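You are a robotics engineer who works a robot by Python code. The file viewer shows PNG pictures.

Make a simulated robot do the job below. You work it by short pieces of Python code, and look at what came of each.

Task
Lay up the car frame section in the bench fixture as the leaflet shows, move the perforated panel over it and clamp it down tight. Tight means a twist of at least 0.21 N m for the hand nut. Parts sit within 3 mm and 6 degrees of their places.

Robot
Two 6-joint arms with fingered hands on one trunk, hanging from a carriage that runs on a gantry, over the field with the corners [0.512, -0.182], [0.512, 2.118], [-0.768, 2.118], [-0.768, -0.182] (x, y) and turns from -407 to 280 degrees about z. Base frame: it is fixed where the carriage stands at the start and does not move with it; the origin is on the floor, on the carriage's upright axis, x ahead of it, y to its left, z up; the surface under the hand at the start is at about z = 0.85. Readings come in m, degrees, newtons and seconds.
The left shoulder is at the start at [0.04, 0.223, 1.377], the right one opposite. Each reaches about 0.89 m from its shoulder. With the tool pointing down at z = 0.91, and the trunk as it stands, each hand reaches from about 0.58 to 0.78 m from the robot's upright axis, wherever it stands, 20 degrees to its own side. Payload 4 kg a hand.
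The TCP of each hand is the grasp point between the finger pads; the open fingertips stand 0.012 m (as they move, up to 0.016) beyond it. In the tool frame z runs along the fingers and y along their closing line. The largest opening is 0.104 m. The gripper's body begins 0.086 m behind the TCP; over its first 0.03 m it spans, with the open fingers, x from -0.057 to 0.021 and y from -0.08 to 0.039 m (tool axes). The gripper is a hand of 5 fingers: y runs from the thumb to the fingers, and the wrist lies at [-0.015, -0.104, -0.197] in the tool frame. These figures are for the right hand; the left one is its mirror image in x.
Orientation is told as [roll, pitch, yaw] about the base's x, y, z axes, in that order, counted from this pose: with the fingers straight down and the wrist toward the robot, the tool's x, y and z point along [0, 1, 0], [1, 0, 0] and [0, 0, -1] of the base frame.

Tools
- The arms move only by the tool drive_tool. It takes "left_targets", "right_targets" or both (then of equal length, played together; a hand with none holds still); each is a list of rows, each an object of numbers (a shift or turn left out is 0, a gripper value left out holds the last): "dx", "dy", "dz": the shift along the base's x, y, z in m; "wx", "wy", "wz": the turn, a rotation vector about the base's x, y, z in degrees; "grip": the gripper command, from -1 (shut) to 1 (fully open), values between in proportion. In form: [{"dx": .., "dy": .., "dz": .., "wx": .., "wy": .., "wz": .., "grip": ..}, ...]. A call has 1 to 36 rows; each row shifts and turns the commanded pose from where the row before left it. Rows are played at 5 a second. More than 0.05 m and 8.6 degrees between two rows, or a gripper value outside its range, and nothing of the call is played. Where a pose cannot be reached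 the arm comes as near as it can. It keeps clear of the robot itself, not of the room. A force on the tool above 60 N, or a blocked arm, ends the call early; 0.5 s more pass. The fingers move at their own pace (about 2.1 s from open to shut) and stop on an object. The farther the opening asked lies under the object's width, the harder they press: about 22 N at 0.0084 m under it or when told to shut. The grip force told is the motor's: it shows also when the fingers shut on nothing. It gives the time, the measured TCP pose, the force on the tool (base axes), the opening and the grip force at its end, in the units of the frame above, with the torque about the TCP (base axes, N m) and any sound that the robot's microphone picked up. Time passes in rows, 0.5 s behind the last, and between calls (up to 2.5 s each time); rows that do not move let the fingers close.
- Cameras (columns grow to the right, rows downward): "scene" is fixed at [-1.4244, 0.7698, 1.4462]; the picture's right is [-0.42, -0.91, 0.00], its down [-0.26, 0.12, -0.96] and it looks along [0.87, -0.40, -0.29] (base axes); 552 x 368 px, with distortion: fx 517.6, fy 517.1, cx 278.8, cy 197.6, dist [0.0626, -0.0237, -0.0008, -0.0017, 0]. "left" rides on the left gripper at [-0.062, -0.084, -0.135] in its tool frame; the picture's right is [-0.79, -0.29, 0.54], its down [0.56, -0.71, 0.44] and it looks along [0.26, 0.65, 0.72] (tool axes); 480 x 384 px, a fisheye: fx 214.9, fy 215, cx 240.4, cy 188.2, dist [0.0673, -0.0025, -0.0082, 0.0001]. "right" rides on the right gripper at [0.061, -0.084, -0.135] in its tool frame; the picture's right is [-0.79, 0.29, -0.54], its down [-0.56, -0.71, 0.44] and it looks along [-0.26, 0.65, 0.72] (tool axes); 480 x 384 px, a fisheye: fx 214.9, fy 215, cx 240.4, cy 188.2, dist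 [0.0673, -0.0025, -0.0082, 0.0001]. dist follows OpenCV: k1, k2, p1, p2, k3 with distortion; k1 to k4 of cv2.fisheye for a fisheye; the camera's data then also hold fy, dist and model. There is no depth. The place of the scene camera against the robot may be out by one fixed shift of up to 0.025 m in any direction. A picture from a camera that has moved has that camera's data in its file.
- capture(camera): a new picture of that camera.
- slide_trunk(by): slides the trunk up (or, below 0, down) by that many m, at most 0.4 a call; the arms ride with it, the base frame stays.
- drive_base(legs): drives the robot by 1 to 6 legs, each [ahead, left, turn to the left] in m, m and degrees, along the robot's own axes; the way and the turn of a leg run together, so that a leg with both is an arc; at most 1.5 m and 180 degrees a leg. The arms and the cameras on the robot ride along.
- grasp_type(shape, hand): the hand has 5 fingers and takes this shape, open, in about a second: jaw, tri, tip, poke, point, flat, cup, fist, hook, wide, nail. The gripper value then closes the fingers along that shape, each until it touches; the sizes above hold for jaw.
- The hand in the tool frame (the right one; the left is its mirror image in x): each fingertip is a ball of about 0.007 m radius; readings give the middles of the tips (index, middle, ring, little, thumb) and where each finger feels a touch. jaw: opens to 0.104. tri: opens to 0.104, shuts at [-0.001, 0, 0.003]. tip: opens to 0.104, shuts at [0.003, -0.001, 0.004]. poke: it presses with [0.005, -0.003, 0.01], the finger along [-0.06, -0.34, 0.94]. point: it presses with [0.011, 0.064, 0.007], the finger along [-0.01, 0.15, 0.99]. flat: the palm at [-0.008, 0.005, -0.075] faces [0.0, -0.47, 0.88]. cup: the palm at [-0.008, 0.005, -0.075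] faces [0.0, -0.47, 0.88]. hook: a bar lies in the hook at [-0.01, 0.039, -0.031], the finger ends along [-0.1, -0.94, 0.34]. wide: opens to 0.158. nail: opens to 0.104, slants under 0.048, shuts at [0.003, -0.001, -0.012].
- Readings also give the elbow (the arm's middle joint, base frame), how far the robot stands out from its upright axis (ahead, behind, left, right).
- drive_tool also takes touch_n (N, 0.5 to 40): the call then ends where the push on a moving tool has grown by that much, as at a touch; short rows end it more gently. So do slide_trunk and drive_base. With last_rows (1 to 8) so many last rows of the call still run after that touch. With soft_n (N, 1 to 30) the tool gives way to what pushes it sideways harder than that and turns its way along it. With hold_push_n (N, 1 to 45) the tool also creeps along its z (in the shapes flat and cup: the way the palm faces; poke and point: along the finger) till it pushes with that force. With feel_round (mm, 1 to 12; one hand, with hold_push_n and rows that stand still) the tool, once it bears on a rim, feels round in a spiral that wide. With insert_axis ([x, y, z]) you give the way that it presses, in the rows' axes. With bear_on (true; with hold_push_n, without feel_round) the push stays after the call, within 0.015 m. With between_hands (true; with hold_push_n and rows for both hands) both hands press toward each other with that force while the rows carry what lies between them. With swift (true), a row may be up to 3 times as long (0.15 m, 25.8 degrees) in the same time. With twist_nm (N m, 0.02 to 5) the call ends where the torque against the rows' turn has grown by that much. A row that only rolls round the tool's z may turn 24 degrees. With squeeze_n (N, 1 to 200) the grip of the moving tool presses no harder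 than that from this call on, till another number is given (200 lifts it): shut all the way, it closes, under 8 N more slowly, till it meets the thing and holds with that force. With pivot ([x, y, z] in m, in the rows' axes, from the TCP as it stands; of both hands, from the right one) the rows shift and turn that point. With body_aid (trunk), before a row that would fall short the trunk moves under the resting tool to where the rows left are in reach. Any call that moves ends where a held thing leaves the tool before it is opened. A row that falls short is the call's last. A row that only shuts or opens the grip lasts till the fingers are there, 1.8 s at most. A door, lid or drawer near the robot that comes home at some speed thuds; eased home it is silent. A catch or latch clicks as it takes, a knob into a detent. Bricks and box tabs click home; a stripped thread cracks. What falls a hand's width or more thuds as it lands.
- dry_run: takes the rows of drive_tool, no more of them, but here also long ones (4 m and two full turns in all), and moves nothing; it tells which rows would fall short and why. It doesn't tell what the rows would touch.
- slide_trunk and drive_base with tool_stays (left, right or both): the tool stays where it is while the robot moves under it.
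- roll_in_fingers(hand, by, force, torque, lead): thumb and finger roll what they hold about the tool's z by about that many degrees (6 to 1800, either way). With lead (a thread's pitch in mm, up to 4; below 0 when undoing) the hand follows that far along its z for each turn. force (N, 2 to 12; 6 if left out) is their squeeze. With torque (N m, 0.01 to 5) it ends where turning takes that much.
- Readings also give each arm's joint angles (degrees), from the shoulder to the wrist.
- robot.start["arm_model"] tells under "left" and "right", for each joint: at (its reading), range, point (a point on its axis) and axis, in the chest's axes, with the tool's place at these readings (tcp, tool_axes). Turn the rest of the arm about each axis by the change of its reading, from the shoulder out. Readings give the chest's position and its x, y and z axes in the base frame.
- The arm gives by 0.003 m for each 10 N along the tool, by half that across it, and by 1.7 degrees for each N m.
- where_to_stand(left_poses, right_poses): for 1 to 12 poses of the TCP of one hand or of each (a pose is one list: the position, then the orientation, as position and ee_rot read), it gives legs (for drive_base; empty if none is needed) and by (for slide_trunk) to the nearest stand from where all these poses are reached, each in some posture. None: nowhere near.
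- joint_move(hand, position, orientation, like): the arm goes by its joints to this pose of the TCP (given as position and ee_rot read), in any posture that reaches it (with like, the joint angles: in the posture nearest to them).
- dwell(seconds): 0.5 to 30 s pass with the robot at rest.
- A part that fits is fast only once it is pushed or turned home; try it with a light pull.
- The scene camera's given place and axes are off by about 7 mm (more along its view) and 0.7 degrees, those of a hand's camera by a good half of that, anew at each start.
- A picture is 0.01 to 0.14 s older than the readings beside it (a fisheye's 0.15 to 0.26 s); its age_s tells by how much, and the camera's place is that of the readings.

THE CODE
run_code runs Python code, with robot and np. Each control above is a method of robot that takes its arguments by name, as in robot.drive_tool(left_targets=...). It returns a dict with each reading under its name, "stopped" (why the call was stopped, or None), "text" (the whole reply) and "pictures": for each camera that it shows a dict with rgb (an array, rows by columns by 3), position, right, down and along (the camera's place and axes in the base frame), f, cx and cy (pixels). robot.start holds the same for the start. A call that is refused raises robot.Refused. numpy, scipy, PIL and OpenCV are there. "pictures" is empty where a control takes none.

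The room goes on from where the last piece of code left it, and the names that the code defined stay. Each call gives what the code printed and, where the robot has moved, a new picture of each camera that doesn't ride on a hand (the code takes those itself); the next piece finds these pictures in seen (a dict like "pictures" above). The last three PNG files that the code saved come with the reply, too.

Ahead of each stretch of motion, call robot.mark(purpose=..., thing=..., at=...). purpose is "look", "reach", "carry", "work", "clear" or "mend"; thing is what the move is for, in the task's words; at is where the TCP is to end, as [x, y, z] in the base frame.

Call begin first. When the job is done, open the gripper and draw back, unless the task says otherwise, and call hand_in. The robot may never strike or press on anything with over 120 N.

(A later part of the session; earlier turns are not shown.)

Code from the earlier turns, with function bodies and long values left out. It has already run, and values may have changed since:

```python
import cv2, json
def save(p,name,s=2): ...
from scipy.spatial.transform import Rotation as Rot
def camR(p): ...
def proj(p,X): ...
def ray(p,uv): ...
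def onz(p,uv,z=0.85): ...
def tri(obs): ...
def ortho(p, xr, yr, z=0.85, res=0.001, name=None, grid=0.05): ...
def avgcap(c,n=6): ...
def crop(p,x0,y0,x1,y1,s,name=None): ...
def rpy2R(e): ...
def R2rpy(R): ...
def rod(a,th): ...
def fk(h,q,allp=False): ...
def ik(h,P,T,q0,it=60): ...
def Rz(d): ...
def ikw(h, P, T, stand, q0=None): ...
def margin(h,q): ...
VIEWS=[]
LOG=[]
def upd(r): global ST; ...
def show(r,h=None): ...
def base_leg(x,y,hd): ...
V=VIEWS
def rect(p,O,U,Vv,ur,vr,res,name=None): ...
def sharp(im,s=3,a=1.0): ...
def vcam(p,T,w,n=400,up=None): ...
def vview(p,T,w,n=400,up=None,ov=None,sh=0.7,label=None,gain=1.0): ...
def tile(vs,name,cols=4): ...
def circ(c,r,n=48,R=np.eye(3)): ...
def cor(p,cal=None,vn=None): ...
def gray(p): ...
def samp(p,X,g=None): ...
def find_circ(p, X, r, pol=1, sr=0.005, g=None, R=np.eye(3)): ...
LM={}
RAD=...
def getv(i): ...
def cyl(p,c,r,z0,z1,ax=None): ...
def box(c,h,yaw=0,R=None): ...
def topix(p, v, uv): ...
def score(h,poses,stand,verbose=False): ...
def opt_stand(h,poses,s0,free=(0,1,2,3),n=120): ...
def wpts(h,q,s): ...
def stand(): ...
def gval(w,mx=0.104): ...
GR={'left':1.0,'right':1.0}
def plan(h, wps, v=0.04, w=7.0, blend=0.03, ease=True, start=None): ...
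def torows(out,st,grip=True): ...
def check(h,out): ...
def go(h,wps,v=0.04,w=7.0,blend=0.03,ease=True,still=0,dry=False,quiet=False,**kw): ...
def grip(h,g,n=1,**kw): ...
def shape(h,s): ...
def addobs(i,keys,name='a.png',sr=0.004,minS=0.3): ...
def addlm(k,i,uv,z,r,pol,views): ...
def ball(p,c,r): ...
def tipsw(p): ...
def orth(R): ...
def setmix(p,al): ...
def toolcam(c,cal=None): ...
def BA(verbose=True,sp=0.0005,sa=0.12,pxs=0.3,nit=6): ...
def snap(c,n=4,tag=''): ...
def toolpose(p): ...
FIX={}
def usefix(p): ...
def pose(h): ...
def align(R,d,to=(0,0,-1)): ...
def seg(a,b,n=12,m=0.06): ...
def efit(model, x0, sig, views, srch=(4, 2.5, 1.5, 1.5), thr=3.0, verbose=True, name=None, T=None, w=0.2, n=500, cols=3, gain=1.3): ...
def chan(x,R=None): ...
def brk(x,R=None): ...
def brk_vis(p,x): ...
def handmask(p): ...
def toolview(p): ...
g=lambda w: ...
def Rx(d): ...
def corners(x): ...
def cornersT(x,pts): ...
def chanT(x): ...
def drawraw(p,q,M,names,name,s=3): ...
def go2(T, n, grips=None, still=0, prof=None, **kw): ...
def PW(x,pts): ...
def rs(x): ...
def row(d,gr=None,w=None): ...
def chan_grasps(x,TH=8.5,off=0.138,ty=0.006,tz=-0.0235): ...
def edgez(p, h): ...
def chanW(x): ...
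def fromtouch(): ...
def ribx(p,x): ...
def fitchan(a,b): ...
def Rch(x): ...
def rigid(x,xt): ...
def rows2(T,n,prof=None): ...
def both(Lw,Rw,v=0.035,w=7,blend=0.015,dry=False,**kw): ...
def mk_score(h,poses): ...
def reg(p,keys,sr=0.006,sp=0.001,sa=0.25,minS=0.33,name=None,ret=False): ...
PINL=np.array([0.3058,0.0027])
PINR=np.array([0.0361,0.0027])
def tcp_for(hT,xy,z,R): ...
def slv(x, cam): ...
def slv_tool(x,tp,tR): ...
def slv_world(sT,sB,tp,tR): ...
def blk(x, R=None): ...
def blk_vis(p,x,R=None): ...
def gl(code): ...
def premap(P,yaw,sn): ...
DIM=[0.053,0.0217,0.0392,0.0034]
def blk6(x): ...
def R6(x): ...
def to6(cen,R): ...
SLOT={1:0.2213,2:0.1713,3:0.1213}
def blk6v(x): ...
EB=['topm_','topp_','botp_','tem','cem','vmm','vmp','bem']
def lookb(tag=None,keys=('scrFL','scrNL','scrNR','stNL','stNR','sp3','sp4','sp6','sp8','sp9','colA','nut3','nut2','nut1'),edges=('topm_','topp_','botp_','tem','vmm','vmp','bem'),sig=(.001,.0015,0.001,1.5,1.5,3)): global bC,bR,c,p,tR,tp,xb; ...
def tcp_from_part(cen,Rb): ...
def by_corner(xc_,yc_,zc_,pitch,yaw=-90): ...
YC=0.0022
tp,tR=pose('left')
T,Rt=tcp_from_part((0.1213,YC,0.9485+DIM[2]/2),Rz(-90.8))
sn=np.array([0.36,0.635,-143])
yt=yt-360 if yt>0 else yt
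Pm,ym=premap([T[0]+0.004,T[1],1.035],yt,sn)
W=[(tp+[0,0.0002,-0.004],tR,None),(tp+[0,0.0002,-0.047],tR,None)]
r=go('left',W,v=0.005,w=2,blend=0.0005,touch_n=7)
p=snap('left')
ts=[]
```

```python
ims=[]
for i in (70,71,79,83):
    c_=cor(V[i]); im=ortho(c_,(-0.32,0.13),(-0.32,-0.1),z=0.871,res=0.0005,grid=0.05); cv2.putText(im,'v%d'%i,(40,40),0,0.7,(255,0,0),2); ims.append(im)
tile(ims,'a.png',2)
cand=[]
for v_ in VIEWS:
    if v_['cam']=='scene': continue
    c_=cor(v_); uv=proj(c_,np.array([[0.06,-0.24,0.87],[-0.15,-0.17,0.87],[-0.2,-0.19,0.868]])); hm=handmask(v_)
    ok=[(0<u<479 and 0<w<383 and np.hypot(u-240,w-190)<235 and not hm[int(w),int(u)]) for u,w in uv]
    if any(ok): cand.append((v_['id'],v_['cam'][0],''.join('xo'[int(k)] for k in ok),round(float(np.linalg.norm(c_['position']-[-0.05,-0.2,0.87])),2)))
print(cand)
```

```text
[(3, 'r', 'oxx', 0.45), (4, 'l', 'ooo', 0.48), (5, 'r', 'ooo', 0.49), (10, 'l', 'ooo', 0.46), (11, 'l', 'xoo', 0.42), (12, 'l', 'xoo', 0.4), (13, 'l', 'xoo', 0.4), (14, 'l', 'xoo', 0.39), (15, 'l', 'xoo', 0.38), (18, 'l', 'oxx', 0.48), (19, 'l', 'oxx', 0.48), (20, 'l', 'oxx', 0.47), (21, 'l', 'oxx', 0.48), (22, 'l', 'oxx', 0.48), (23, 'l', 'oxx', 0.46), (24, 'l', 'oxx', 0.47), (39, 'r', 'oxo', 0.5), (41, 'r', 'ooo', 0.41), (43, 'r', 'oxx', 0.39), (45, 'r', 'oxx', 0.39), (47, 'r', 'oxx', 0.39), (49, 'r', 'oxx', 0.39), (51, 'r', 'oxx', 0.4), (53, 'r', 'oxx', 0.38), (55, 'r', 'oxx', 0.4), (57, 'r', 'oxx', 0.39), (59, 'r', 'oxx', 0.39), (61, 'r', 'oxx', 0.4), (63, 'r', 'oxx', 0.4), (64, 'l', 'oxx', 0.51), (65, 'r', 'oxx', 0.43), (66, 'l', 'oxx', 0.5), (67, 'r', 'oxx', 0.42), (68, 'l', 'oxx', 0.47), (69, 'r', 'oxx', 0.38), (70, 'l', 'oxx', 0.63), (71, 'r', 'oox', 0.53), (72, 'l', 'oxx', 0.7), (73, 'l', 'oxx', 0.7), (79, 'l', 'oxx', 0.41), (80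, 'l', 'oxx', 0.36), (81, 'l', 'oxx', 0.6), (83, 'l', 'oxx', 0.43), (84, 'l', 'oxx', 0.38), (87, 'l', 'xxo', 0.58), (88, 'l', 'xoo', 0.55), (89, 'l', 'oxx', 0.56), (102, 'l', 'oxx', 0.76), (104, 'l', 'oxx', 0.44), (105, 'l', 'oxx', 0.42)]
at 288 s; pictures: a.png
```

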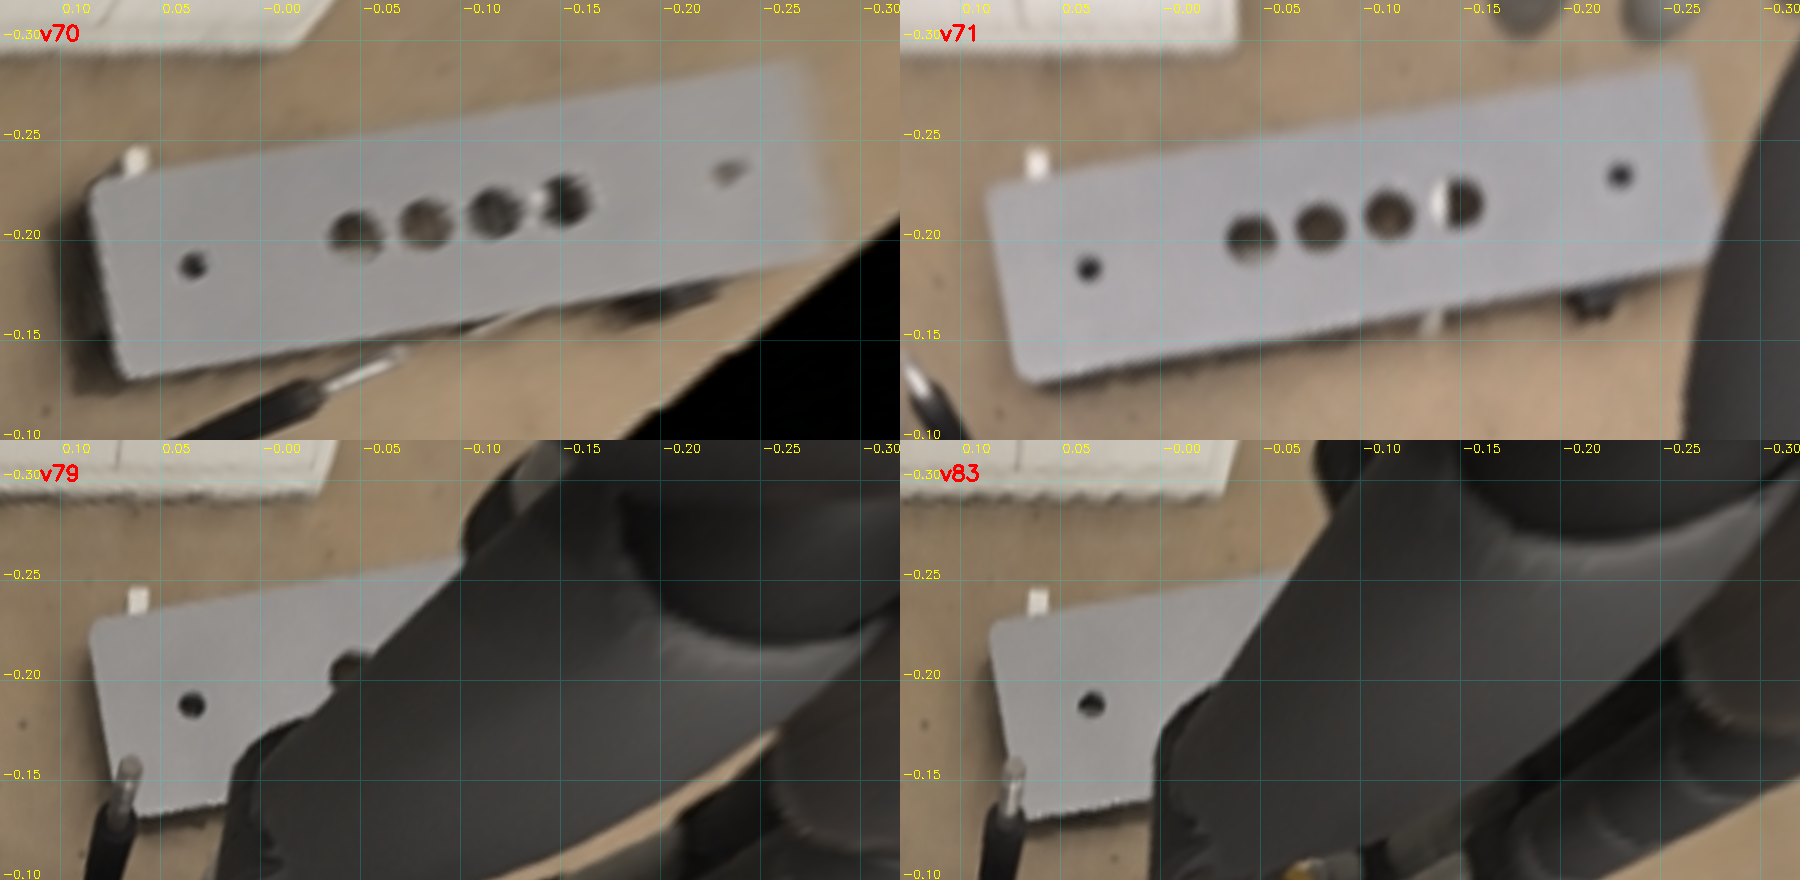

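```python
for r_ in LOG:
    if 85<r_.get('time_s',0)<130 and ('left_touch' in r_ or 'right_touch' in r_):
        for h in('left','right'):
            if h+'_touch' in r_ and r_[h+'_shape']=='wide': print(r_['time_s'],h[0],'z',r_[h+'_position'][2],'pitch',r_[h+'_ee_rot'][1],'gap',r_[h+'_finger_gap'],r_[h+'_grip_force'],'F',r_[h+'_force'][2],'tips',[[round(1000*k) for k in t] for t in r_[h+'_fingertips']],'touch',[None if t is None else [round(1000*k) for k in t] for t in r_[h+'_touch']])
```

```text
86.8 l z 0.8839 pitch -7.3 gap 0.0916 22.1 F 0.9 tips [[-11, 58, 3], [10, 50, 5], [30, 54, 2], [52, 44, -13], [1, -55, 2]] touch [[-12, 51, -4], [10, 50, -2], [31, 50, -3], None, [0, -47, -23]]
107.4 l z 0.8698 pitch -2.1 gap 0.1398 0.1 F 0.3 tips [[-13, 77, -9], [10, 77, -8], [33, 77, -10], [59, 70, -29], [0, -77, -10]] touch [None, None, None, None, [-4, -48, -26]]
107.4 r z 0.8732 pitch -2.2 gap 0.14 0.0 F -0.5 tips [[12, 76, -8], [-11, 76, -8], [-33, 77, -11], [-58, 71, -32], [0, -79, -10]] touch [None, None, None, None, [2, -49, -26]]
108.8 l z 0.8703 pitch -2.2 gap 0.1236 0.0 F 1.8 tips [[-12, 66, -1], [10, 57, 4], [31, 57, 0], [53, 50, -17], [0, -77, -10]] touch [[-12, 51, -22], None, None, None, [-3, -49, -26]]
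108.8 r z 0.8695 pitch -2.2 gap 0.1267 0.0 F 1.4 tips [[12, 64, 1], [-10, 59, 4], [-31, 57, 0], [-55, 55, -17], [0, -80, -11]] touch [[12, 50, -24], None, None, None, [3, -49, -28]]
109.3 l z 0.8701 pitch -2.1 gap 0.1219 0.1 F 0.4 tips [[-12, 65, -1], [10, 49, 4], [30, 56, 0], [52, 43, -14], [0, -77, -10]] touch [None, None, [32, 51, -24], None, [-2, -50, -26]]
109.3 r z 0.8694 pitch -2.2 gap 0.1221 0.1 F 1.0 tips [[12, 64, 1], [-10, 50, 3], [-31, 56, 0], [-53, 49, -15], [0, -80, -12]] touch [[12, 50, -24], None, None, None, [3, -50, -28]]
111.6 l z 0.8803 pitch -1.9 gap 0.0903 21.5 F 7.1 tips [[-10, 50, 3], [10, 38, 4], [30, 44, 0], [50, 37, -12], [0, -60, 1]] touch [[-11, 46, -19], [10, 46, -17], [31, 46, -19], None, [0, -54, -16]]
111.6 r z 0.8792 pitch -1.6 gap 0.0886 21.6 F 8.6 tips [[9, 49, 3], [-11, 35, 5], [-30, 43, 1], [-50, 34, -12], [0, -62, 0]] touch [[11, 46, -20], [-10, 45, -17], [-31, 45, -19], None, [1, -55, -17]]
113.7 l z 0.9067 pitch -2.0 gap 0.0124 21.9 F 2.6 tips [[-6, 7, 2], [10, 1, 4], [30, 31, 0], [46, 13, -10], [0, -13, 1]] touch [[-8, 13, -12], [10, -3, 6], None, [42, 11, -13], [-2, -7, -2]]
113.7 r z 0.9078 pitch -2.2 gap 0.0117 21.8 F 2.2 tips [[5, 6, 1], [-10, 1, 5], [-29, 30, 0], [-44, 10, -12], [1, -14, 0]] touch [[7, 11, -13], [-10, -4, 6], None, [-40, 9, -12], [1, -8, -1]]
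117.4 l z 0.8862 pitch -6.6 gap 0.015 0.1 F -0.9 tips [[-8, 12, 2], [10, 5, 4], [27, 18, 0], [46, 15, -12], [-2, -13, 1]] touch [[-8, 17, -9], [10, 16, -10], None, [42, 16, -11], [0, -8, 1]]
117.4 r z 0.8847 pitch -6.8 gap 0.0139 0.1 F -0.6 tips [[6, 10, 3], [-10, 6, 3], [-28, 18, 0], [-46, 14, -12], [1, -13, 1]] touch [[8, 15, -10], [-10, 16, -11], None, None, [1, -8, 1]]
126.7 l z 0.8778 pitch -9.6 gap 0.1008 22.1 F 10.9 tips [[-11, 61, 2], [11, 50, 5], [31, 54, 0], [54, 48, -15], [0, -60, 2]] touch [[-10, 52, -9], [10, 52, -8], [31, 52, -8], None, [-1, -46, -28]]
126.7 r z 0.8737 pitch -9.0 gap 0.0882 22.8 F 4.7 tips [[10, 62, 1], [-10, 46, 3], [-31, 53, 0], [-53, 43, -13], [0, -55, 2]] touch [[11, 53, -14], [-10, 52, -13], [-31, 52, -13], None, [2, -46, -31]]
129.8 l z 0.8911 pitch -8.8 gap 0.0952 22.3 F -5.5 tips [[-11, 60, 3], [10, 52, 6], [31, 55, 1], [54, 48, -15], [0, -58, 3]] touch [[-11, 51, -4], [9, 50, -2], [32, 51, -4], None, [-2, -46, -26]]
129.8 r z 0.8924 pitch -8.1 gap 0.0882 21.8 F -5.5 tips [[11, 60, 2], [-10, 48, 5], [-30, 55, 0], [-53, 43, -13], [2, -53, 2]] touch [[11, 53, -10], [-10, 52, -8], [-30, 53, -10], None, [2, -45, -30]]
at 288 s; pictures: none, as the robot has not moved
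```

```python
PC=(LM['panL'][:2]+LM['panR'][:2])/2; dd=LM['panL']-LM['panR']; PY=np.degrees(np.arctan2(dd[1],dd[0])); print(PC,PY,np.linalg.norm(dd))
UL,UR=0.102,-0.138
def gpose(h,cen,yaw,zt,pitch=2.0,off=0.004,u=None):
    # panel top at zt; the panel's centre line sits at tool (0,off,zc)
    R=Rz(yaw)@Rx(-pitch)@rpy2R([0,0,-90]); u=(UL if h=='left' else UR) if u is None else u
    q=np.array([cen[0],cen[1],zt])+Rz(yaw)@np.array([u,0,0]); return q-R@np.array([0,off,ZC]),R
ZC=-0.009
for dist in (0.60,0.64,0.68,0.72):
  for cz in (1.36,1.42,1.48):
    mid=PC+Rz(PY)[:2,:2]@[(UL+UR)/2,dist]; s_=[mid[0],mid[1],PY-90,cz]; o=[]
    for h in('left','right'):
        for dz in (0,0.06):
            P_,R_=gpose(h,PC,PY,0.872+dz); q,e=ikw(h,P_,R_,s_); o.append('%s %s e%.3f'%(h[0],q.round(0)[[0,1,3,4,5,6]].tolist(),e))
    print(dist,cz,' | '.join(o[:2]))
lp=[list(map(float,gpose('left',PC,PY,0.872+dz)[0]))+list(map(float,R2rpy(gpose('left',PC,PY,0.872)[1]))) for dz in(0,0.03)]
rp=[list(map(float,gpose('right',PC,PY,0.872+dz)[0]))+list(map(float,R2rpy(gpose('right',PC,PY,0.872)[1]))) for dz in(0,0.03)]
print(lp,rp); print(robot.where_to_stand(left_poses=lp,right_poses=rp)['text'])
```

```text
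[-0.0982 -0.2098] 9.985950636627887 0.2702264774055322
0.6 1.36 l [18.0, -19.0, 74.0, -22.0, -55.0, 6.0] e0.000 | l [20.0, -22.0, 83.0, -23.0, -65.0, 3.0] e0.000
0.6 1.42 l [19.0, -17.0, 62.0, -23.0, -44.0, 11.0] e0.000 | l [18.0, -19.0, 74.0, -22.0, -55.0, 6.0] e0.000
0.6 1.48 l [23.0, -14.0, 43.0, -28.0, -30.0, 21.0] e0.000 | l [19.0, -17.0, 62.0, -23.0, -44.0, 11.0] e0.000
0.64 1.36 l [26.0, -17.0, 63.0, -21.0, -52.0, 10.0] e0.000 | l [27.0, -19.0, 73.0, -21.0, -62.0, 6.0] e0.000
0.64 1.42 l [28.0, -15.0, 49.0, -24.0, -40.0, 16.0] e0.000 | l [26.0, -17.0, 63.0, -21.0, -52.0, 10.0] e0.000
0.64 1.48 l [36.0, -12.0, 19.0, -38.0, -21.0, 35.0] e0.000 | l [28.0, -15.0, 49.0, -24.0, -40.0, 16.0] e0.000
0.68 1.36 l [35.0, -15.0, 49.0, -21.0, -47.0, 14.0] e0.000 | l [34.0, -17.0, 61.0, -20.0, -58.0, 9.0] e0.000
0.68 1.42 l [40.0, -13.0, 27.0, -27.0, -31.0, 23.0] e0.000 | l [35.0, -15.0, 49.0, -21.0, -47.0, 14.0] e0.000
0.68 1.48 l [48.0, -12.0, 2.0, -26.0, -13.0, 27.0] e0.052 | l [40.0, -13.0, 27.0, -27.0, -31.0, 23.0] e0.000
0.72 1.36 l [47.0, -13.0, 26.0, -23.0, -37.0, 20.0] e0.000 | l [44.0, -15.0, 45.0, -19.0, -51.0, 13.0] e0.000
0.72 1.42 l [54.0, -12.0, 2.0, -25.0, -19.0, 27.0] e0.035 | l [47.0, -13.0, 26.0, -23.0, -37.0, 20.0] e0.000
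0.72 1.48 l [51.0, -11.0, 2.0, -17.0, -15.0, 18.0] e0.071 | l [54.0, -12.0, 2.0, -25.0, -19.0, 27.0] e0.035
[[0.001639357034426613, -0.18843507535416928, 0.8628658845700181, 0.0, -2.0000000000000027, -80.01404936337211], [0.001639357034426613, -0.18843507535416928, 0.8928658845700181, 0.0, -2.0000000000000027, -80.01404936337211]] [[-0.23472471574952258, -0.23005268096746664, 0.8628658845700181, 0.0, -2.0000000000000027, -80.01404936337211], [-0.23472471574952258, -0.23005268096746664, 0.8928658845700181, 0.0, -2.0000000000000027, -80.01404936337211]]
legs: None
by: None
at 288 s; pictures: scene
```

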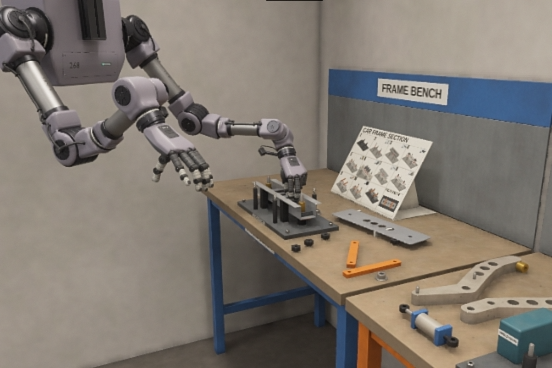

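```python
def Ry(d): return Rot.from_euler('y',d,degrees=True).as_matrix()
ROLL={'left':0.0,'right':-13.0}
def gpose(h,cen,yaw,zt,pitch=4.0,off=0.003,zc=-0.0075):
    R=Rz(yaw)@Rx(-pitch)@Ry(ROLL[h])@rpy2R([0,0,-90]); u=UL if h=='left' else UR
    q=np.array([cen[0],cen[1],zt])+Rz(yaw)@np.array([u,0,0]); return q-R@np.array([0,off,zc]),R
def wrist(h,P_,R_): return P_+R_@np.array([0.015 if h=='left' else -0.015,-0.104,-0.197])
print([wrist(h,*gpose(h,(0,0),0,0)).round(3) for h in('left','right')])
def mapto(P_,R_,sfrom,sto):
    Rr=Rz(sto[2]-sfrom[2]); return np.array([sto[0],sto[1],sto[3]])+Rr@(P_-np.array([sfrom[0],sfrom[1],sfrom[3]])),Rr@R_
def rowto(a,b):
    w=np.degrees(Rot.from_matrix(b[1]@a[1].T).as_rotvec()); d_=b[0]-a[0]
    return dict(dx=float(d_[0]),dy=float(d_[1]),dz=float(d_[2]),wx=float(w[0]),wy=float(w[1]),wz=float(w[2]))
FIX.pop('left',None)
for dist,cz in ((0.66,1.44),(0.68,1.40),(0.68,1.38),(0.70,1.37),(0.64,1.46),(0.72,1.34)):
    mid=PC+Rz(PY)[:2,:2]@[(UL+UR-0.044)/2,dist]; s_=[mid[0],mid[1],PY-90,cz]; o=[]; args={}
    for h in('left','right'):
        P_,R_=gpose(h,PC,PY,0.872); q,e=ikw(h,P_,R_,s_); o.append('%s %s e%.3f'%(h[0],q.round(0)[[0,1,3,4,5,6]].tolist(),e))
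        tgt=mapto(P_,R_,s_,stand()); cur=pose(h); m_=mapto(P_+Rz(PY)@[0.08 if h=='left' else -0.08,0,0.06],R_,s_,stand())
        args[h+'_targets']=[rowto(cur,m_),rowto(m_,tgt)]+[dict(dz=0.01)]*6
    print(dist,cz,' | '.join(o)); print('   ',robot.dry_run(**args)['text'][:330].replace('\n',' / '))
```

```text
[array([0.117, 0.12 , 0.182]), array([-0.195,  0.119,  0.173])]
0.66 1.44 l [33.0, -12.0, 36.0, -24.0, -30.0, 19.0] e0.000 | r [34.0, -12.0, 37.0, -4.0, -29.0, 9.0] e0.000
    every row is in reach / left fingertips at the last pose, as now bent (base frame): [[-0.096, 0.116, 0.955], [-0.085, 0.103, 0.955], [-0.057, 0.103, 1.024], [-0.045, 0.092, 1.029], [-0.067, 0.13, 0.954]] / right fingertips at the last pose, as now bent (base frame): [[-0.274, 0.26, 0.972], [-0.288, 0.276, 0.965], [-0.301, 0.293, 0.9
0.68 1.4 l [35.0, -12.0, 41.0, -21.0, -37.0, 15.0] e0.000 | r [36.0, -13.0, 42.0, -4.0, -36.0, 10.0] e0.000
    every row is in reach / left fingertips at the last pose, as now bent (base frame): [[-0.112, 0.104, 0.995], [-0.101, 0.091, 0.995], [-0.073, 0.091, 1.064], [-0.061, 0.08, 1.069], [-0.083, 0.117, 0.994]] / right fingertips at the last pose, as now bent (base frame): [[-0.29, 0.248, 1.012], [-0.304, 0.264, 1.005], [-0.317, 0.281, 1.0
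0.68 1.38 l [34.0, -13.0, 47.0, -19.0, -41.0, 13.0] e0.000 | r [34.0, -13.0, 48.0, -4.0, -41.0, 9.0] e0.000
    every row is in reach / left fingertips at the last pose, as now bent (base frame): [[-0.112, 0.104, 1.015], [-0.101, 0.091, 1.015], [-0.073, 0.091, 1.084], [-0.061, 0.08, 1.089], [-0.083, 0.117, 1.014]] / right fingertips at the last pose, as now bent (base frame): [[-0.29, 0.248, 1.032], [-0.304, 0.264, 1.025], [-0.317, 0.281, 1.0
0.7 1.37 l [39.0, -12.0, 41.0, -19.0, -40.0, 14.0] e0.000 | r [39.0, -13.0, 42.0, -3.0, -39.0, 10.0] e0.000
    every row is in reach / left fingertips at the last pose, as now bent (base frame): [[-0.128, 0.092, 1.025], [-0.117, 0.079, 1.025], [-0.089, 0.079, 1.094], [-0.076, 0.068, 1.099], [-0.099, 0.105, 1.024]] / right fingertips at the last pose, as now bent (base frame): [[-0.306, 0.236, 1.042], [-0.319, 0.252, 1.035], [-0.333, 0.269, 1
0.64 1.46 l [30.0, -12.0, 37.0, -25.0, -28.0, 20.0] e0.000 | r [31.0, -12.0, 39.0, -4.0, -28.0, 9.0] e0.000
    every row is in reach / left fingertips at the last pose, as now bent (base frame): [[-0.081, 0.128, 0.935], [-0.069, 0.115, 0.935], [-0.041, 0.115, 1.004], [-0.029, 0.104, 1.009], [-0.051, 0.142, 0.934]] / right fingertips at the last pose, as now bent (base frame): [[-0.258, 0.272, 0.952], [-0.272, 0.288, 0.945], [-0.285, 0.306, 0
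0.72 1.34 l [43.0, -12.0, 39.0, -18.0, -42.0, 14.0] e0.000 | r [43.0, -12.0, 40.0, -3.0, -41.0, 11.0] e0.000
    every row is in reach / left fingertips at the last pose, as now bent (base frame): [[-0.144, 0.079, 1.055], [-0.133, 0.067, 1.055], [-0.105, 0.067, 1.124], [-0.092, 0.056, 1.129], [-0.114, 0.093, 1.054]] / right fingertips at the last pose, as now bent (base frame): [[-0.321, 0.224, 1.072], [-0.335, 0.239, 1.065], [-0.349, 0.257, 1
at 288 s; pictures: scene
```

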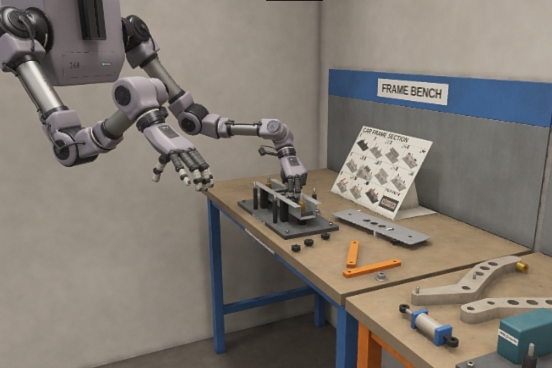

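```python
robot.mark(purpose="clear", thing="third bulkhead", at=[0.125,0.01,1.04])
r=upd(robot.drive_tool(left_targets=[dict(grip=gval(0.03))])); GR['left']=gval(0.03); show(r,'left')
p0,R0=pose('left')
r=go('left',[((p0[0],p0[1],0.98),None,None),((p0[0]-0.03,p0[1]+0.05,1.05),-158,gval(0.09))],v=0.04,blend=0.012,still=1)
p=snap('left'); print(p['id']); save(p,'a.png')
reg(p,['scrNR','scrNL','stNL','stNR','sp6','sp8','sp9','colA','nut3','nut2','nut1','panL']); c=cor(p)
```

```text
stopped: None; time_s: 289.3; robot x, y, heading: [0.3538, 0.6326, -142.7]; chest position: [0.3568, 0.632, 1.4747]; left_position: [0.1221, 0.005, 0.9359]; left_ee_rot: [0.1, -0.3, 177.3]; left_force: [-0.5, 1.1, 0.3]; left_wrist_torque: [0.02, -0.01, 0.01]; left_finger_gap: 0.0292; left_grip_force: 0.0; left_joint angles: [23.3, 18.7, 0.0, 66.4, 46.2, -66.5, -53.3]
  + left_mean force [-0.49, -0.94, -0.2]
  + right_mean force [-0.25, -0.14, 0.01]
  + left joints allow a turn about the tool's z of [30.0, -150.0]
check: rows 6 margin 33 err 0.0000 maxx 0.46 elbow z 1.16 wrist 69 [ 16.  10.   0.  98.  19. -78. -13.]
stopped: None; time_s: 291.2; robot x, y, heading: [0.3538, 0.6326, -142.7]; chest position: [0.3568, 0.632, 1.4747]; left_position: [0.0917, 0.0556, 1.05]; left_ee_rot: [-0.3, -0.2, -157.7]; left_force: [0.0, -0.4, -0.6]; left_wrist_torque: [0.01, 0.03, 0.0]; left_finger_gap: 0.0838; left_grip_force: 0.1; left_joint angles: [16.3, 9.6, 0.0, 97.8, 18.7, -77.8, -12.6]
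  + left joints allow a turn about the tool's z of [120.0, -150.0]
106
reg 106 [ 0.34 -0.25 -0.2   0.04 -0.02  0.03] {'scrNR': 0.0, 'stNR': 0.0, 'sp6': 0.1, 'sp8': 0.1, 'colA': 0.1, 'nut3': 0.1, 'nut2': 0.0, 'nut1': 0.1}
at 291 s; pictures: scene, a.png
```

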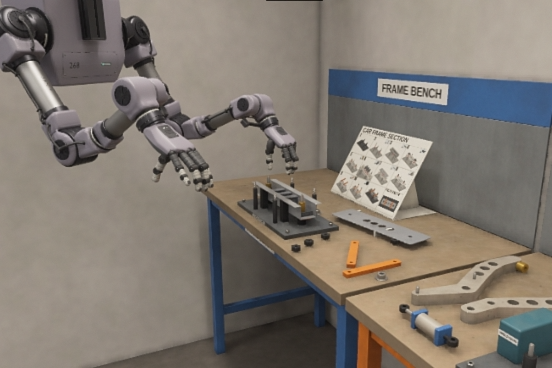

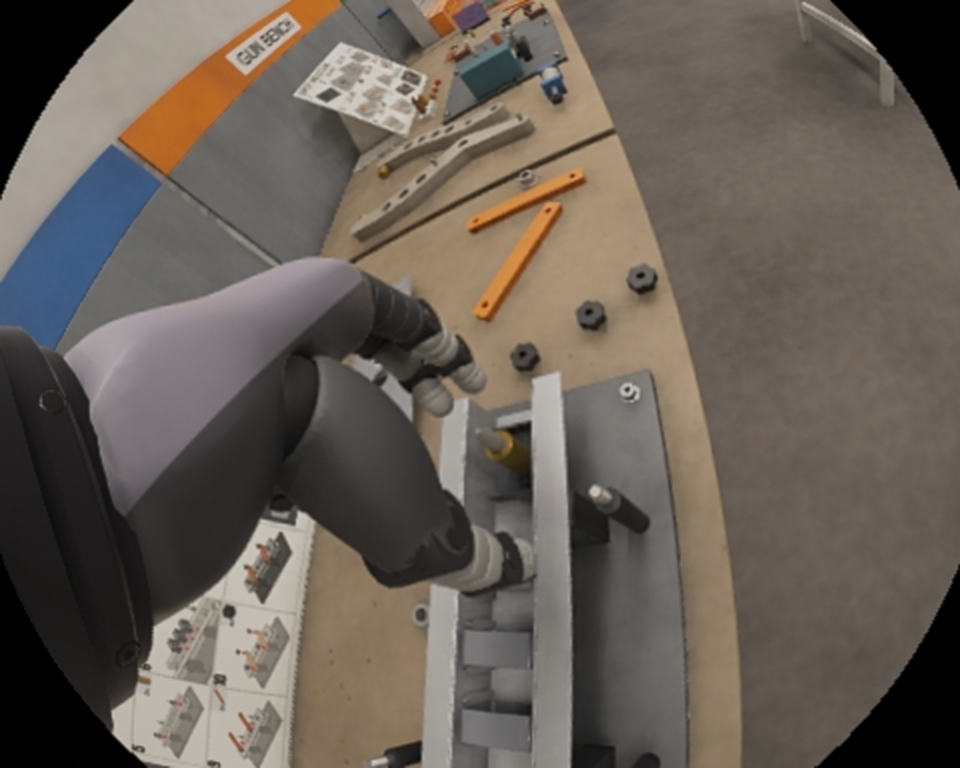

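```python
UR=-0.142
mid=PC+Rz(PY)[:2,:2]@[(UL+UR-0.044)/2,0.67]; sPan=[mid[0],mid[1],PY-90,1.41]; print(sPan)
robot.mark(purpose="reach", thing="perforated panel", at=[float(k) for k in gpose('left',PC,PY,0.872)[0]])
r=upd(robot.drive_base(legs=[base_leg(*sPan[:3])])); show(r)
shape('left','wide')
pl=snap('left'); pr=snap('right'); print(pl['id'],pr['id']); save(pl,'a.png'); save(pr,'b.png')
```

```text
[np.float64(-0.25572283100739424), np.float64(0.44281640004929307), np.float64(-80.01404936337211), 1.41]
stopped: None; time_s: 295.1; robot x, y, heading: [-0.2518, 0.4482, -79.9]; chest position: [-0.25, 0.4475, 1.4732]; left_position: [0.1435, -0.0513, 1.0488]; left_ee_rot: [-0.2, -0.1, -94.8]; left_force: [0.1, 0.8, -0.9]; left_wrist_torque: [0.02, -0.01, 0.01]; left_finger_gap: 0.0913; left_grip_force: 0.0; left_joint angles: [16.2, 9.7, 0.0, 97.9, 18.7, -77.8, -12.6]; right_position: [-0.4117, -0.1954, 1.138]; right_ee_rot: [-0.1, 0.3, -79.7]; right_force: [0.1, -0.3, 0.5]; right_wrist_torque: [0.01, 0.0, 0.0]; right_finger_gap: 0.1286; right_grip_force: 0.0; right_joint angles: [28.4, 0.3, 0.0, 96.3, 0.2, -88.0, 0.0]
  + cut short leg 1
tips [[-0.014, 0.0859, -0.0158], [0.0097, 0.0841, -0.0148], [0.033, 0.0775, -0.0142], [0.0582, 0.0708, -0.0301], [-0.0014, -0.0845, -0.0135]]
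107 108
at 296 s; pictures: scene, a.png, b.png
```

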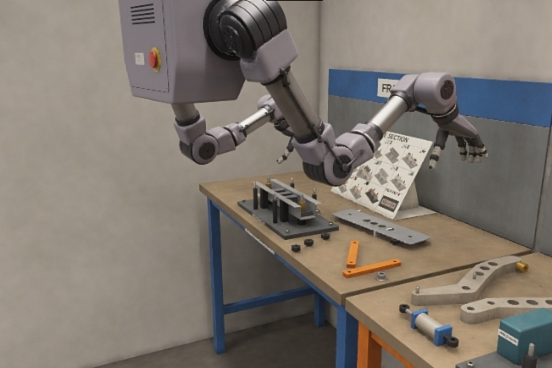

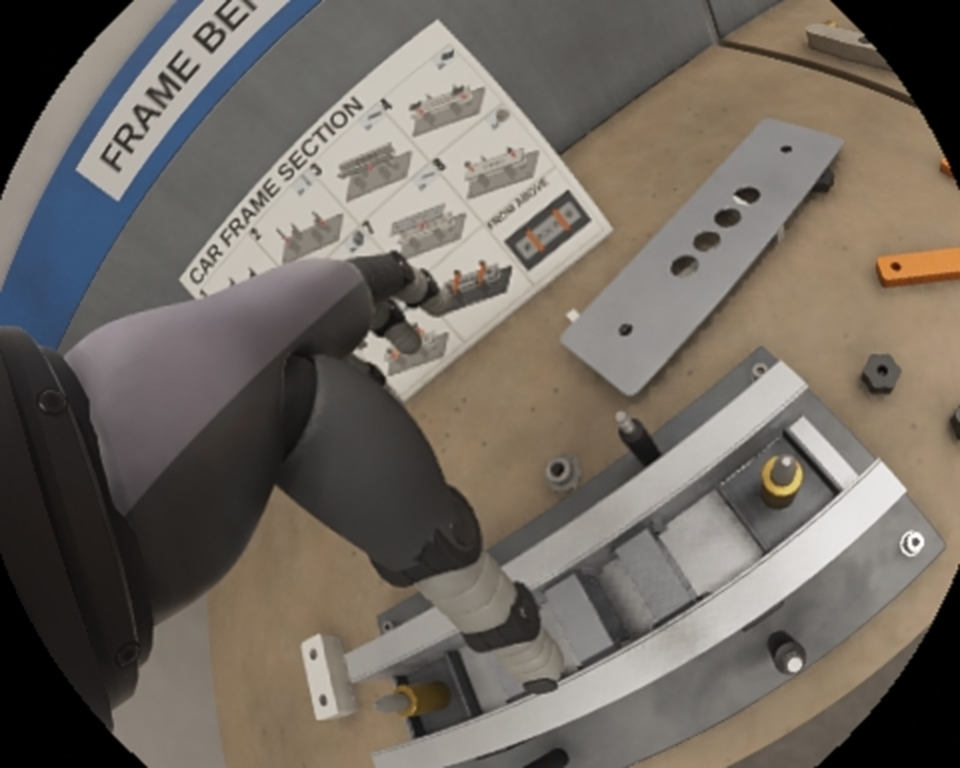

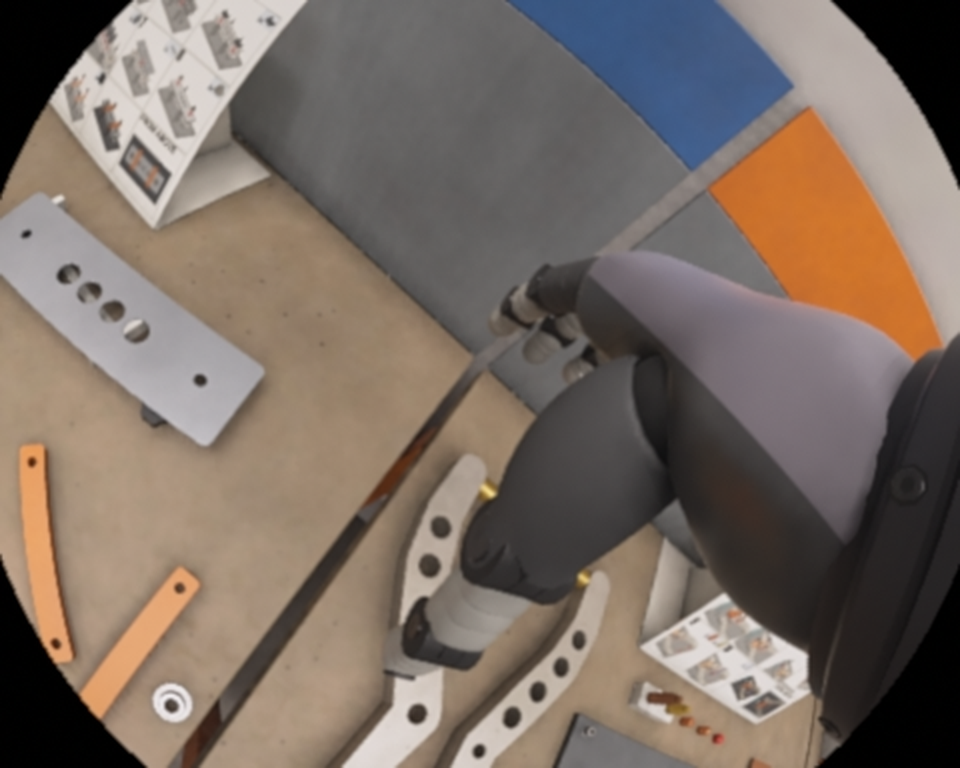

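```python
print([l.get('cut short') for l in LOG[-3:]])
reg(pl,['scrNR','scrFR','scrFL','stNR','sp6','sp8','sp9','colA','nut1','panL','panR','barA1']); reg(pr,['panL','panR','barA1','barA2','barB1'])
cl=cor(pl); cr=cor(pr)
ov=[]
for xs_ in SLOT.values(): M=blk([xs_,0.0021,0.900,90]+DIM); ov+=[M[k] for k in('topp','topm','tep','tem')]
for P_ in(PINL,PINR): ov+=[circ([*P_,0.9415],0.011),circ([*P_,0.971],0.0025)]; Mb=brk([*P_,0.900,90,0.051,0.056,0.0155,0.002]); ov+=[Mb[k] for k in('topop','topom')]
ims=[vview(cl,(0.14,0.002,0.93),0.15,600,ov=ov,gain=1.4),vview(cl,(0.036,0.002,0.93),0.11,600,ov=ov,gain=1.4),vview(cl,(0.3,0.002,0.93),0.11,600,ov=ov,gain=1.4),vview(cor(V[106]),(0.2,0.002,0.93),0.15,600,ov=ov,gain=1.4)]
def pan(x):
    R=Rz(x[3])@Rot.from_euler('xy',[x[4],x[5]],degrees=True).as_matrix(); c0=np.array(x[:3]); L,Wd=(x[6],x[7]) if len(x)>6 else (0.36,0.1); P=lambda a,b:c0+R@np.array([a,b,0]); M={}
    for s,n in((1,'N'),(-1,'F')):
        M[n]=seg(P(-L/2,s*Wd/2),P(L/2,s*Wd/2),36,0.03); M[n+'c']=seg(P(-0.1,s*Wd/2),P(0.06,s*Wd/2),20,0.0)
    for s,n in((1,'L'),(-1,'R')):
        M[n]=seg(P(s*L/2,-Wd/2),P(s*L/2,Wd/2),10,0.12); M['h'+n]=circ(P(s*0.135,0),0.0065,16,R)
    for j,u in enumerate((-0.0525,-0.0175,0.0175,0.0525)): M['b%d'%j]=circ(P(u,0),0.0125,20,R)
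    return M
xp=efit(pan,[*PC,0.8723,PY,0,0,0.36,0.1],[.002,.002,.001,1,0.5,0.3,.002,.002],[(cl,['N','F','L','R','hL','hR']),(cr,['N','F','R','hL','hR'])],srch=(2.5,1.5,1.2))
M=pan(xp); ims+=[vview(cl,xp[:3],0.4,600,ov=list(M.values()),gain=1.2),vview(cr,(-0.22,-0.2,0.87),0.16,600,ov=list(M.values())+[(circ((-0.216,-0.177,0.868),0.0145),(255,0,0))],gain=1.5)]
tile(ims,'a.png',3)
```

```text
[None, 'leg 1', None]
reg 107 [-0.25  0.28 -0.41 -0.05  0.05  0.04] {'scrNR': 0.2, 'scrFR': 0.1, 'scrFL': 0.1, 'stNR': 0.3, 'sp6': 0.2, 'sp8': 0.1, 'sp9': 0.0, 'colA': 0.1, 'nut1': 0.2, 'panL': 0.2, 'panR': 0.1, 'barA1': 0.0}
reg 108 [-0.28 -0.12  0.09 -0.    0.04 -0.03] {'panR': 0.1, 'barA1': 0.1, 'barB1': 0.1}
fit [-0.0982 -0.2098  0.8719  9.991  -0.1118 -0.0622  0.3606  0.1005] n 225 med px 0.10
at 296 s; pictures: a.png
```

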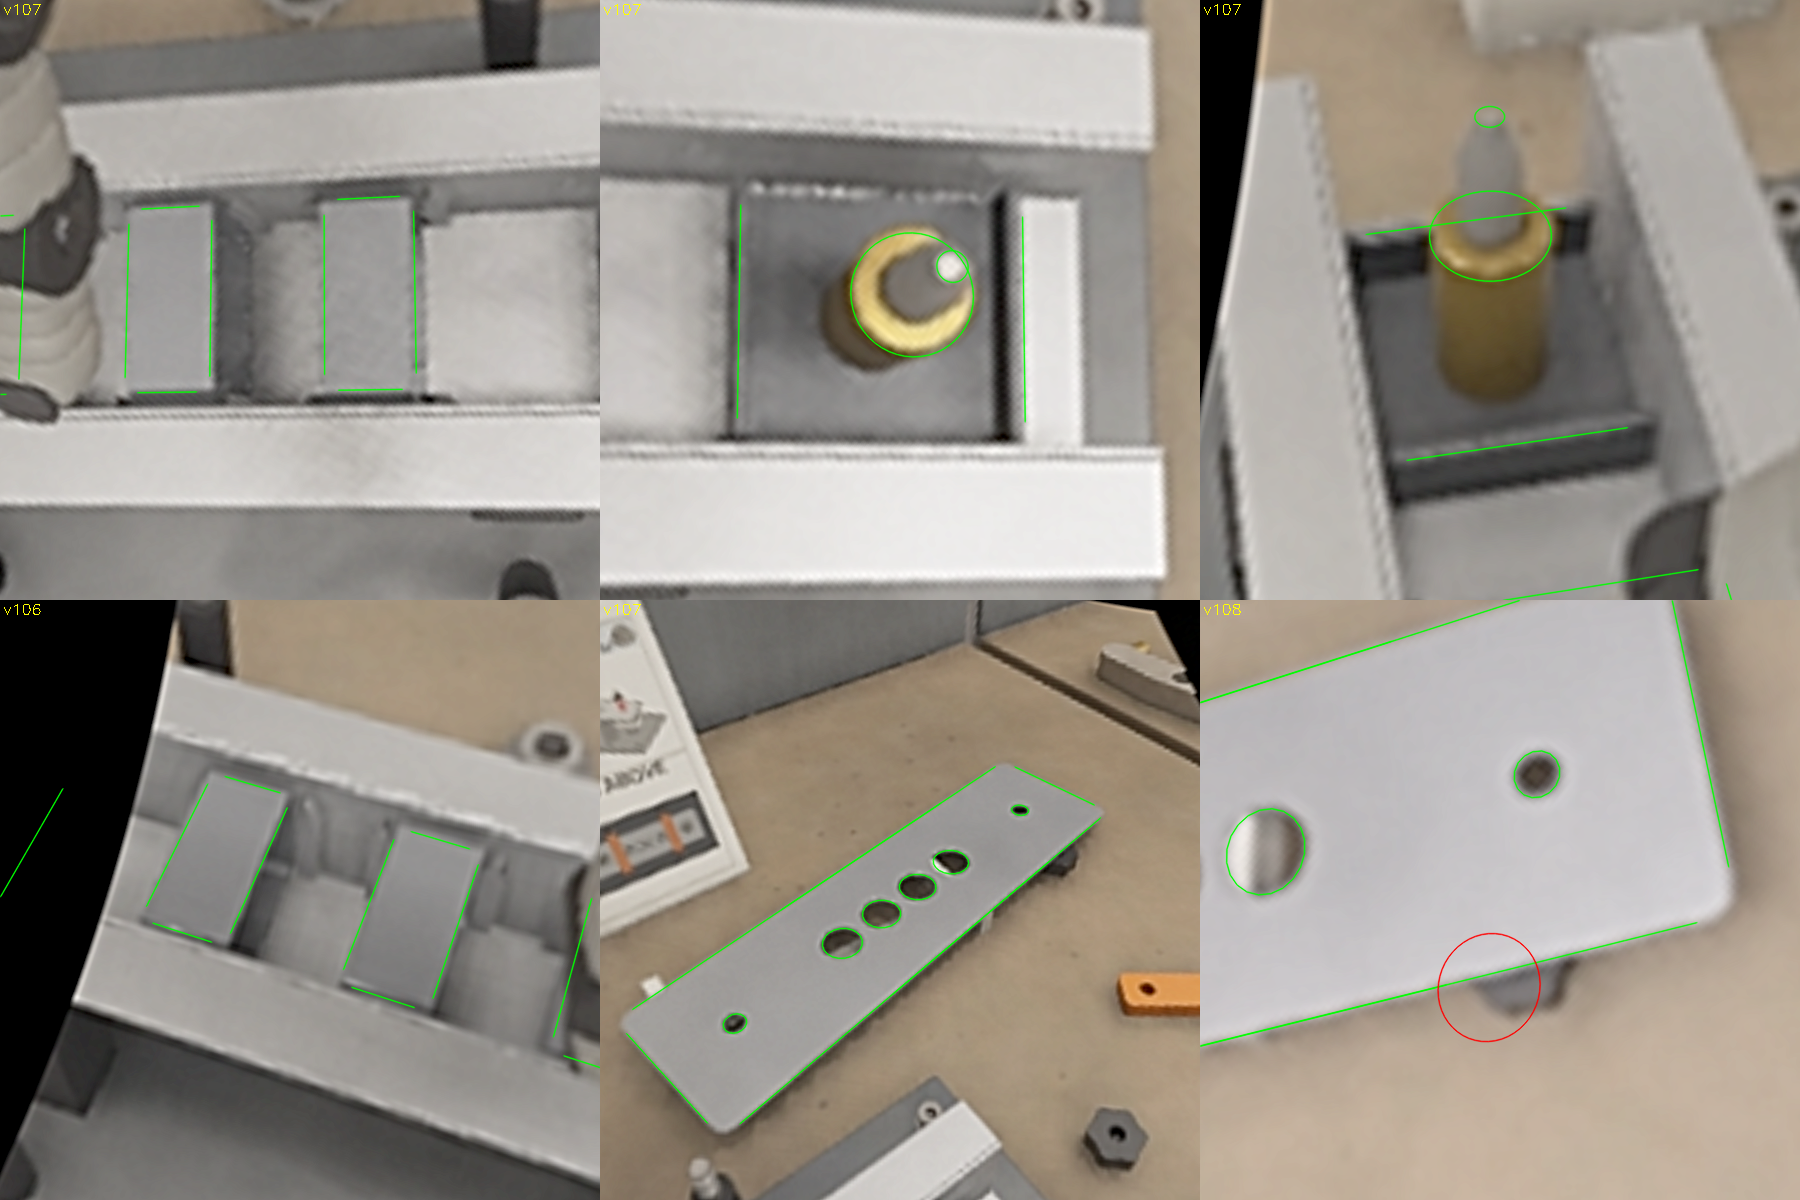

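```python
UR=-0.144; PC=xp[:2].copy(); PY=xp[3]; ZP=0.8721
FIX.pop('left',None); FIX.pop('right',None)
GL=gpose('left',PC,PY,ZP); GRt=gpose('right',PC,PY,ZP); hv=np.array([0,0,0.063])
print(GL[0],GRt[0],R2rpy(GRt[1]))
Lw=[((0.075,-0.16,1.02),[0,-2,-84],g(0.13)),(GL[0]+hv+[0.004,0,0.01],GL[1],g(0.128)),(GL[0]+hv,GL[1],g(0.128))]
Rw=[((-0.30,-0.225,1.02),[-8,-3,-80],g(0.128)),(GRt[0]+hv+[-0.004,0,0.01],GRt[1],g(0.128)),(GRt[0]+hv,GRt[1],g(0.128))]
Rw[0]=(Rw[0][0],Rz(PY)@Rx(-3)@Ry(-9)@rpy2R([0,0,-90]),g(0.128))
r=both(Lw,Rw,v=0.03)
```

```text
[ 0.0018 -0.1897  0.8644] [-0.2388 -0.2321  0.8646] [ 13.     -4.    -80.009]
check: rows 10 margin 10 err 0.0000 maxx 0.16 elbow z 1.16 wrist 35 [ 34. -13.   0.  40. -22. -35.  17.]
check: rows 11 margin 12 err 0.0000 maxx -0.30 elbow z 1.18 wrist 36 [ 34. -11.   0.  43.  -2. -36.   8.]
stopped: None; time_s: 298.7; robot x, y, heading: [-0.2521, 0.4479, -79.9]; chest position: [-0.2502, 0.4473, 1.4732]; left_position: [0.0013, -0.1875, 0.9271]; left_ee_rot: [0.1, -4.0, -79.9]; left_force: [0.2, -0.4, 0.4]; left_wrist_torque: [-0.02, -0.01, 0.0]; left_finger_gap: 0.1291; left_grip_force: 0.1; left_joint angles: [34.1, -12.8, 0.0, 39.9, -22.4, -34.9, 16.8]; right_position: [-0.2401, -0.2332, 0.9286]; right_ee_rot: [12.7, -4.1, -79.9]; right_force: [0.2, 0.2, 0.4]; right_wrist_torque: [0.0, 0.0, 0.0]; right_finger_gap: 0.1286; right_grip_force: 0.0; right_joint angles: [34.0, -11.4, 0.0, 43.3, -2.1, -35.6, 8.0]
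  + left joints allow a turn about the tool's z of [50.0, -40.0]
  + right joints allow a turn about the tool's z of [50.0, -40.0]
at 299 s; pictures: scene
```

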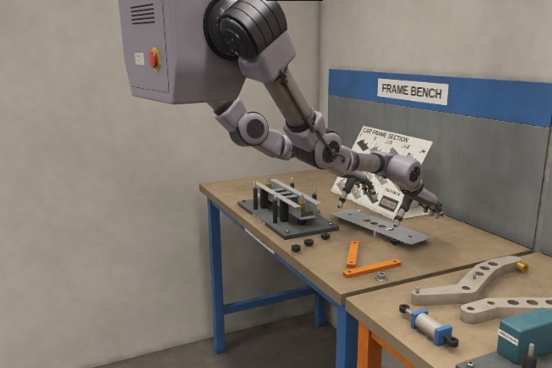

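```python
pl=snap('left'); pr=snap('right'); print(pl['id'],pr['id'])
for k,u in(('big0',-0.0525),('big1',-0.0175),('big2',0.0175),('big3',0.0525)):
    LM[k]=np.array([*(PC+Rz(PY)[:2,:2]@[u,0]),0.8715]); RAD[k]=(0.0125,1)
reg(pl,['panL','panR','big0','big1','big2','big3','barA1','nut1']); reg(pr,['panL','panR','big0','big1','big2','big3','barA1','nut1','colA']); usefix(pl); usefix(pr)
cl=cor(pl); cr=cor(pr); M=pan(xp)
def land(h,p_,dz):
    tp_,tR_=toolpose(p_); return [circ(tp_+tR_@t+[0,0,dz],0.007) for t in p_['tips']]
ims=[vview(cl,(0.02,-0.2,0.87),0.2,800,ov=list(M.values())+[(k,(255,0,0)) for k in land('left',pl,-0.063)],gain=1.3),vview(cr,(-0.23,-0.22,0.87),0.2,800,ov=list(M.values())+[(k,(255,0,0)) for k in land('right',pr,-0.063)]+[(circ((-0.223,-0.184,0.868),0.0145),(0,0,255))],gain=1.5)]
tile(ims,'a.png',2); save(pl,'b.png'); save(pr,'c.png')
for h,p_ in(('left',pl),('right',pr)):
    tp_,tR_=toolpose(p_); print(h,[ (Rz(-PY)@(tp_+tR_@t-[*PC,ZP+0.063])*1000).round(1).tolist() for t in p_['tips']])
```

```text
109 110
reg 109 [ 0.13  0.42  0.43  0.04 -0.08  0.02] {'panL': 0.3, 'panR': 0.2, 'big1': 0.4, 'big3': 0.1}
reg 110 [ 0.52 -0.02  0.8   0.03 -0.28  0.21] {'panL': 0.1, 'panR': 0.1, 'big2': 0.1, 'big3': 0.1}
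true pose [ 0.0005 -0.1873  0.9268] [  0.2351  -3.9747 -79.9144] read [0.0013, -0.1875, 0.9271] [0.1, -4.0, -79.9]
true pose [-0.2395 -0.2329  0.929 ] [ 12.969   -4.0874 -79.6793] read [-0.2401, -0.2332, 0.9286] [12.7, -4.1, -79.9]
left [[89.8, -65.5, 0.0], [112.5, -65.8, -0.2], [132.8, -64.9, 4.4], [157.9, -57.8, 22.0], [101.0, 77.2, -9.5]]
right [[-132.5, -67.6, 5.7], [-153.4, -69.4, -0.4], [-175.6, -69.4, -1.8], [-203.3, -60.6, 9.1], [-143.4, 73.7, -7.5]]
at 299 s; pictures: a.png, b.png, c.png
```

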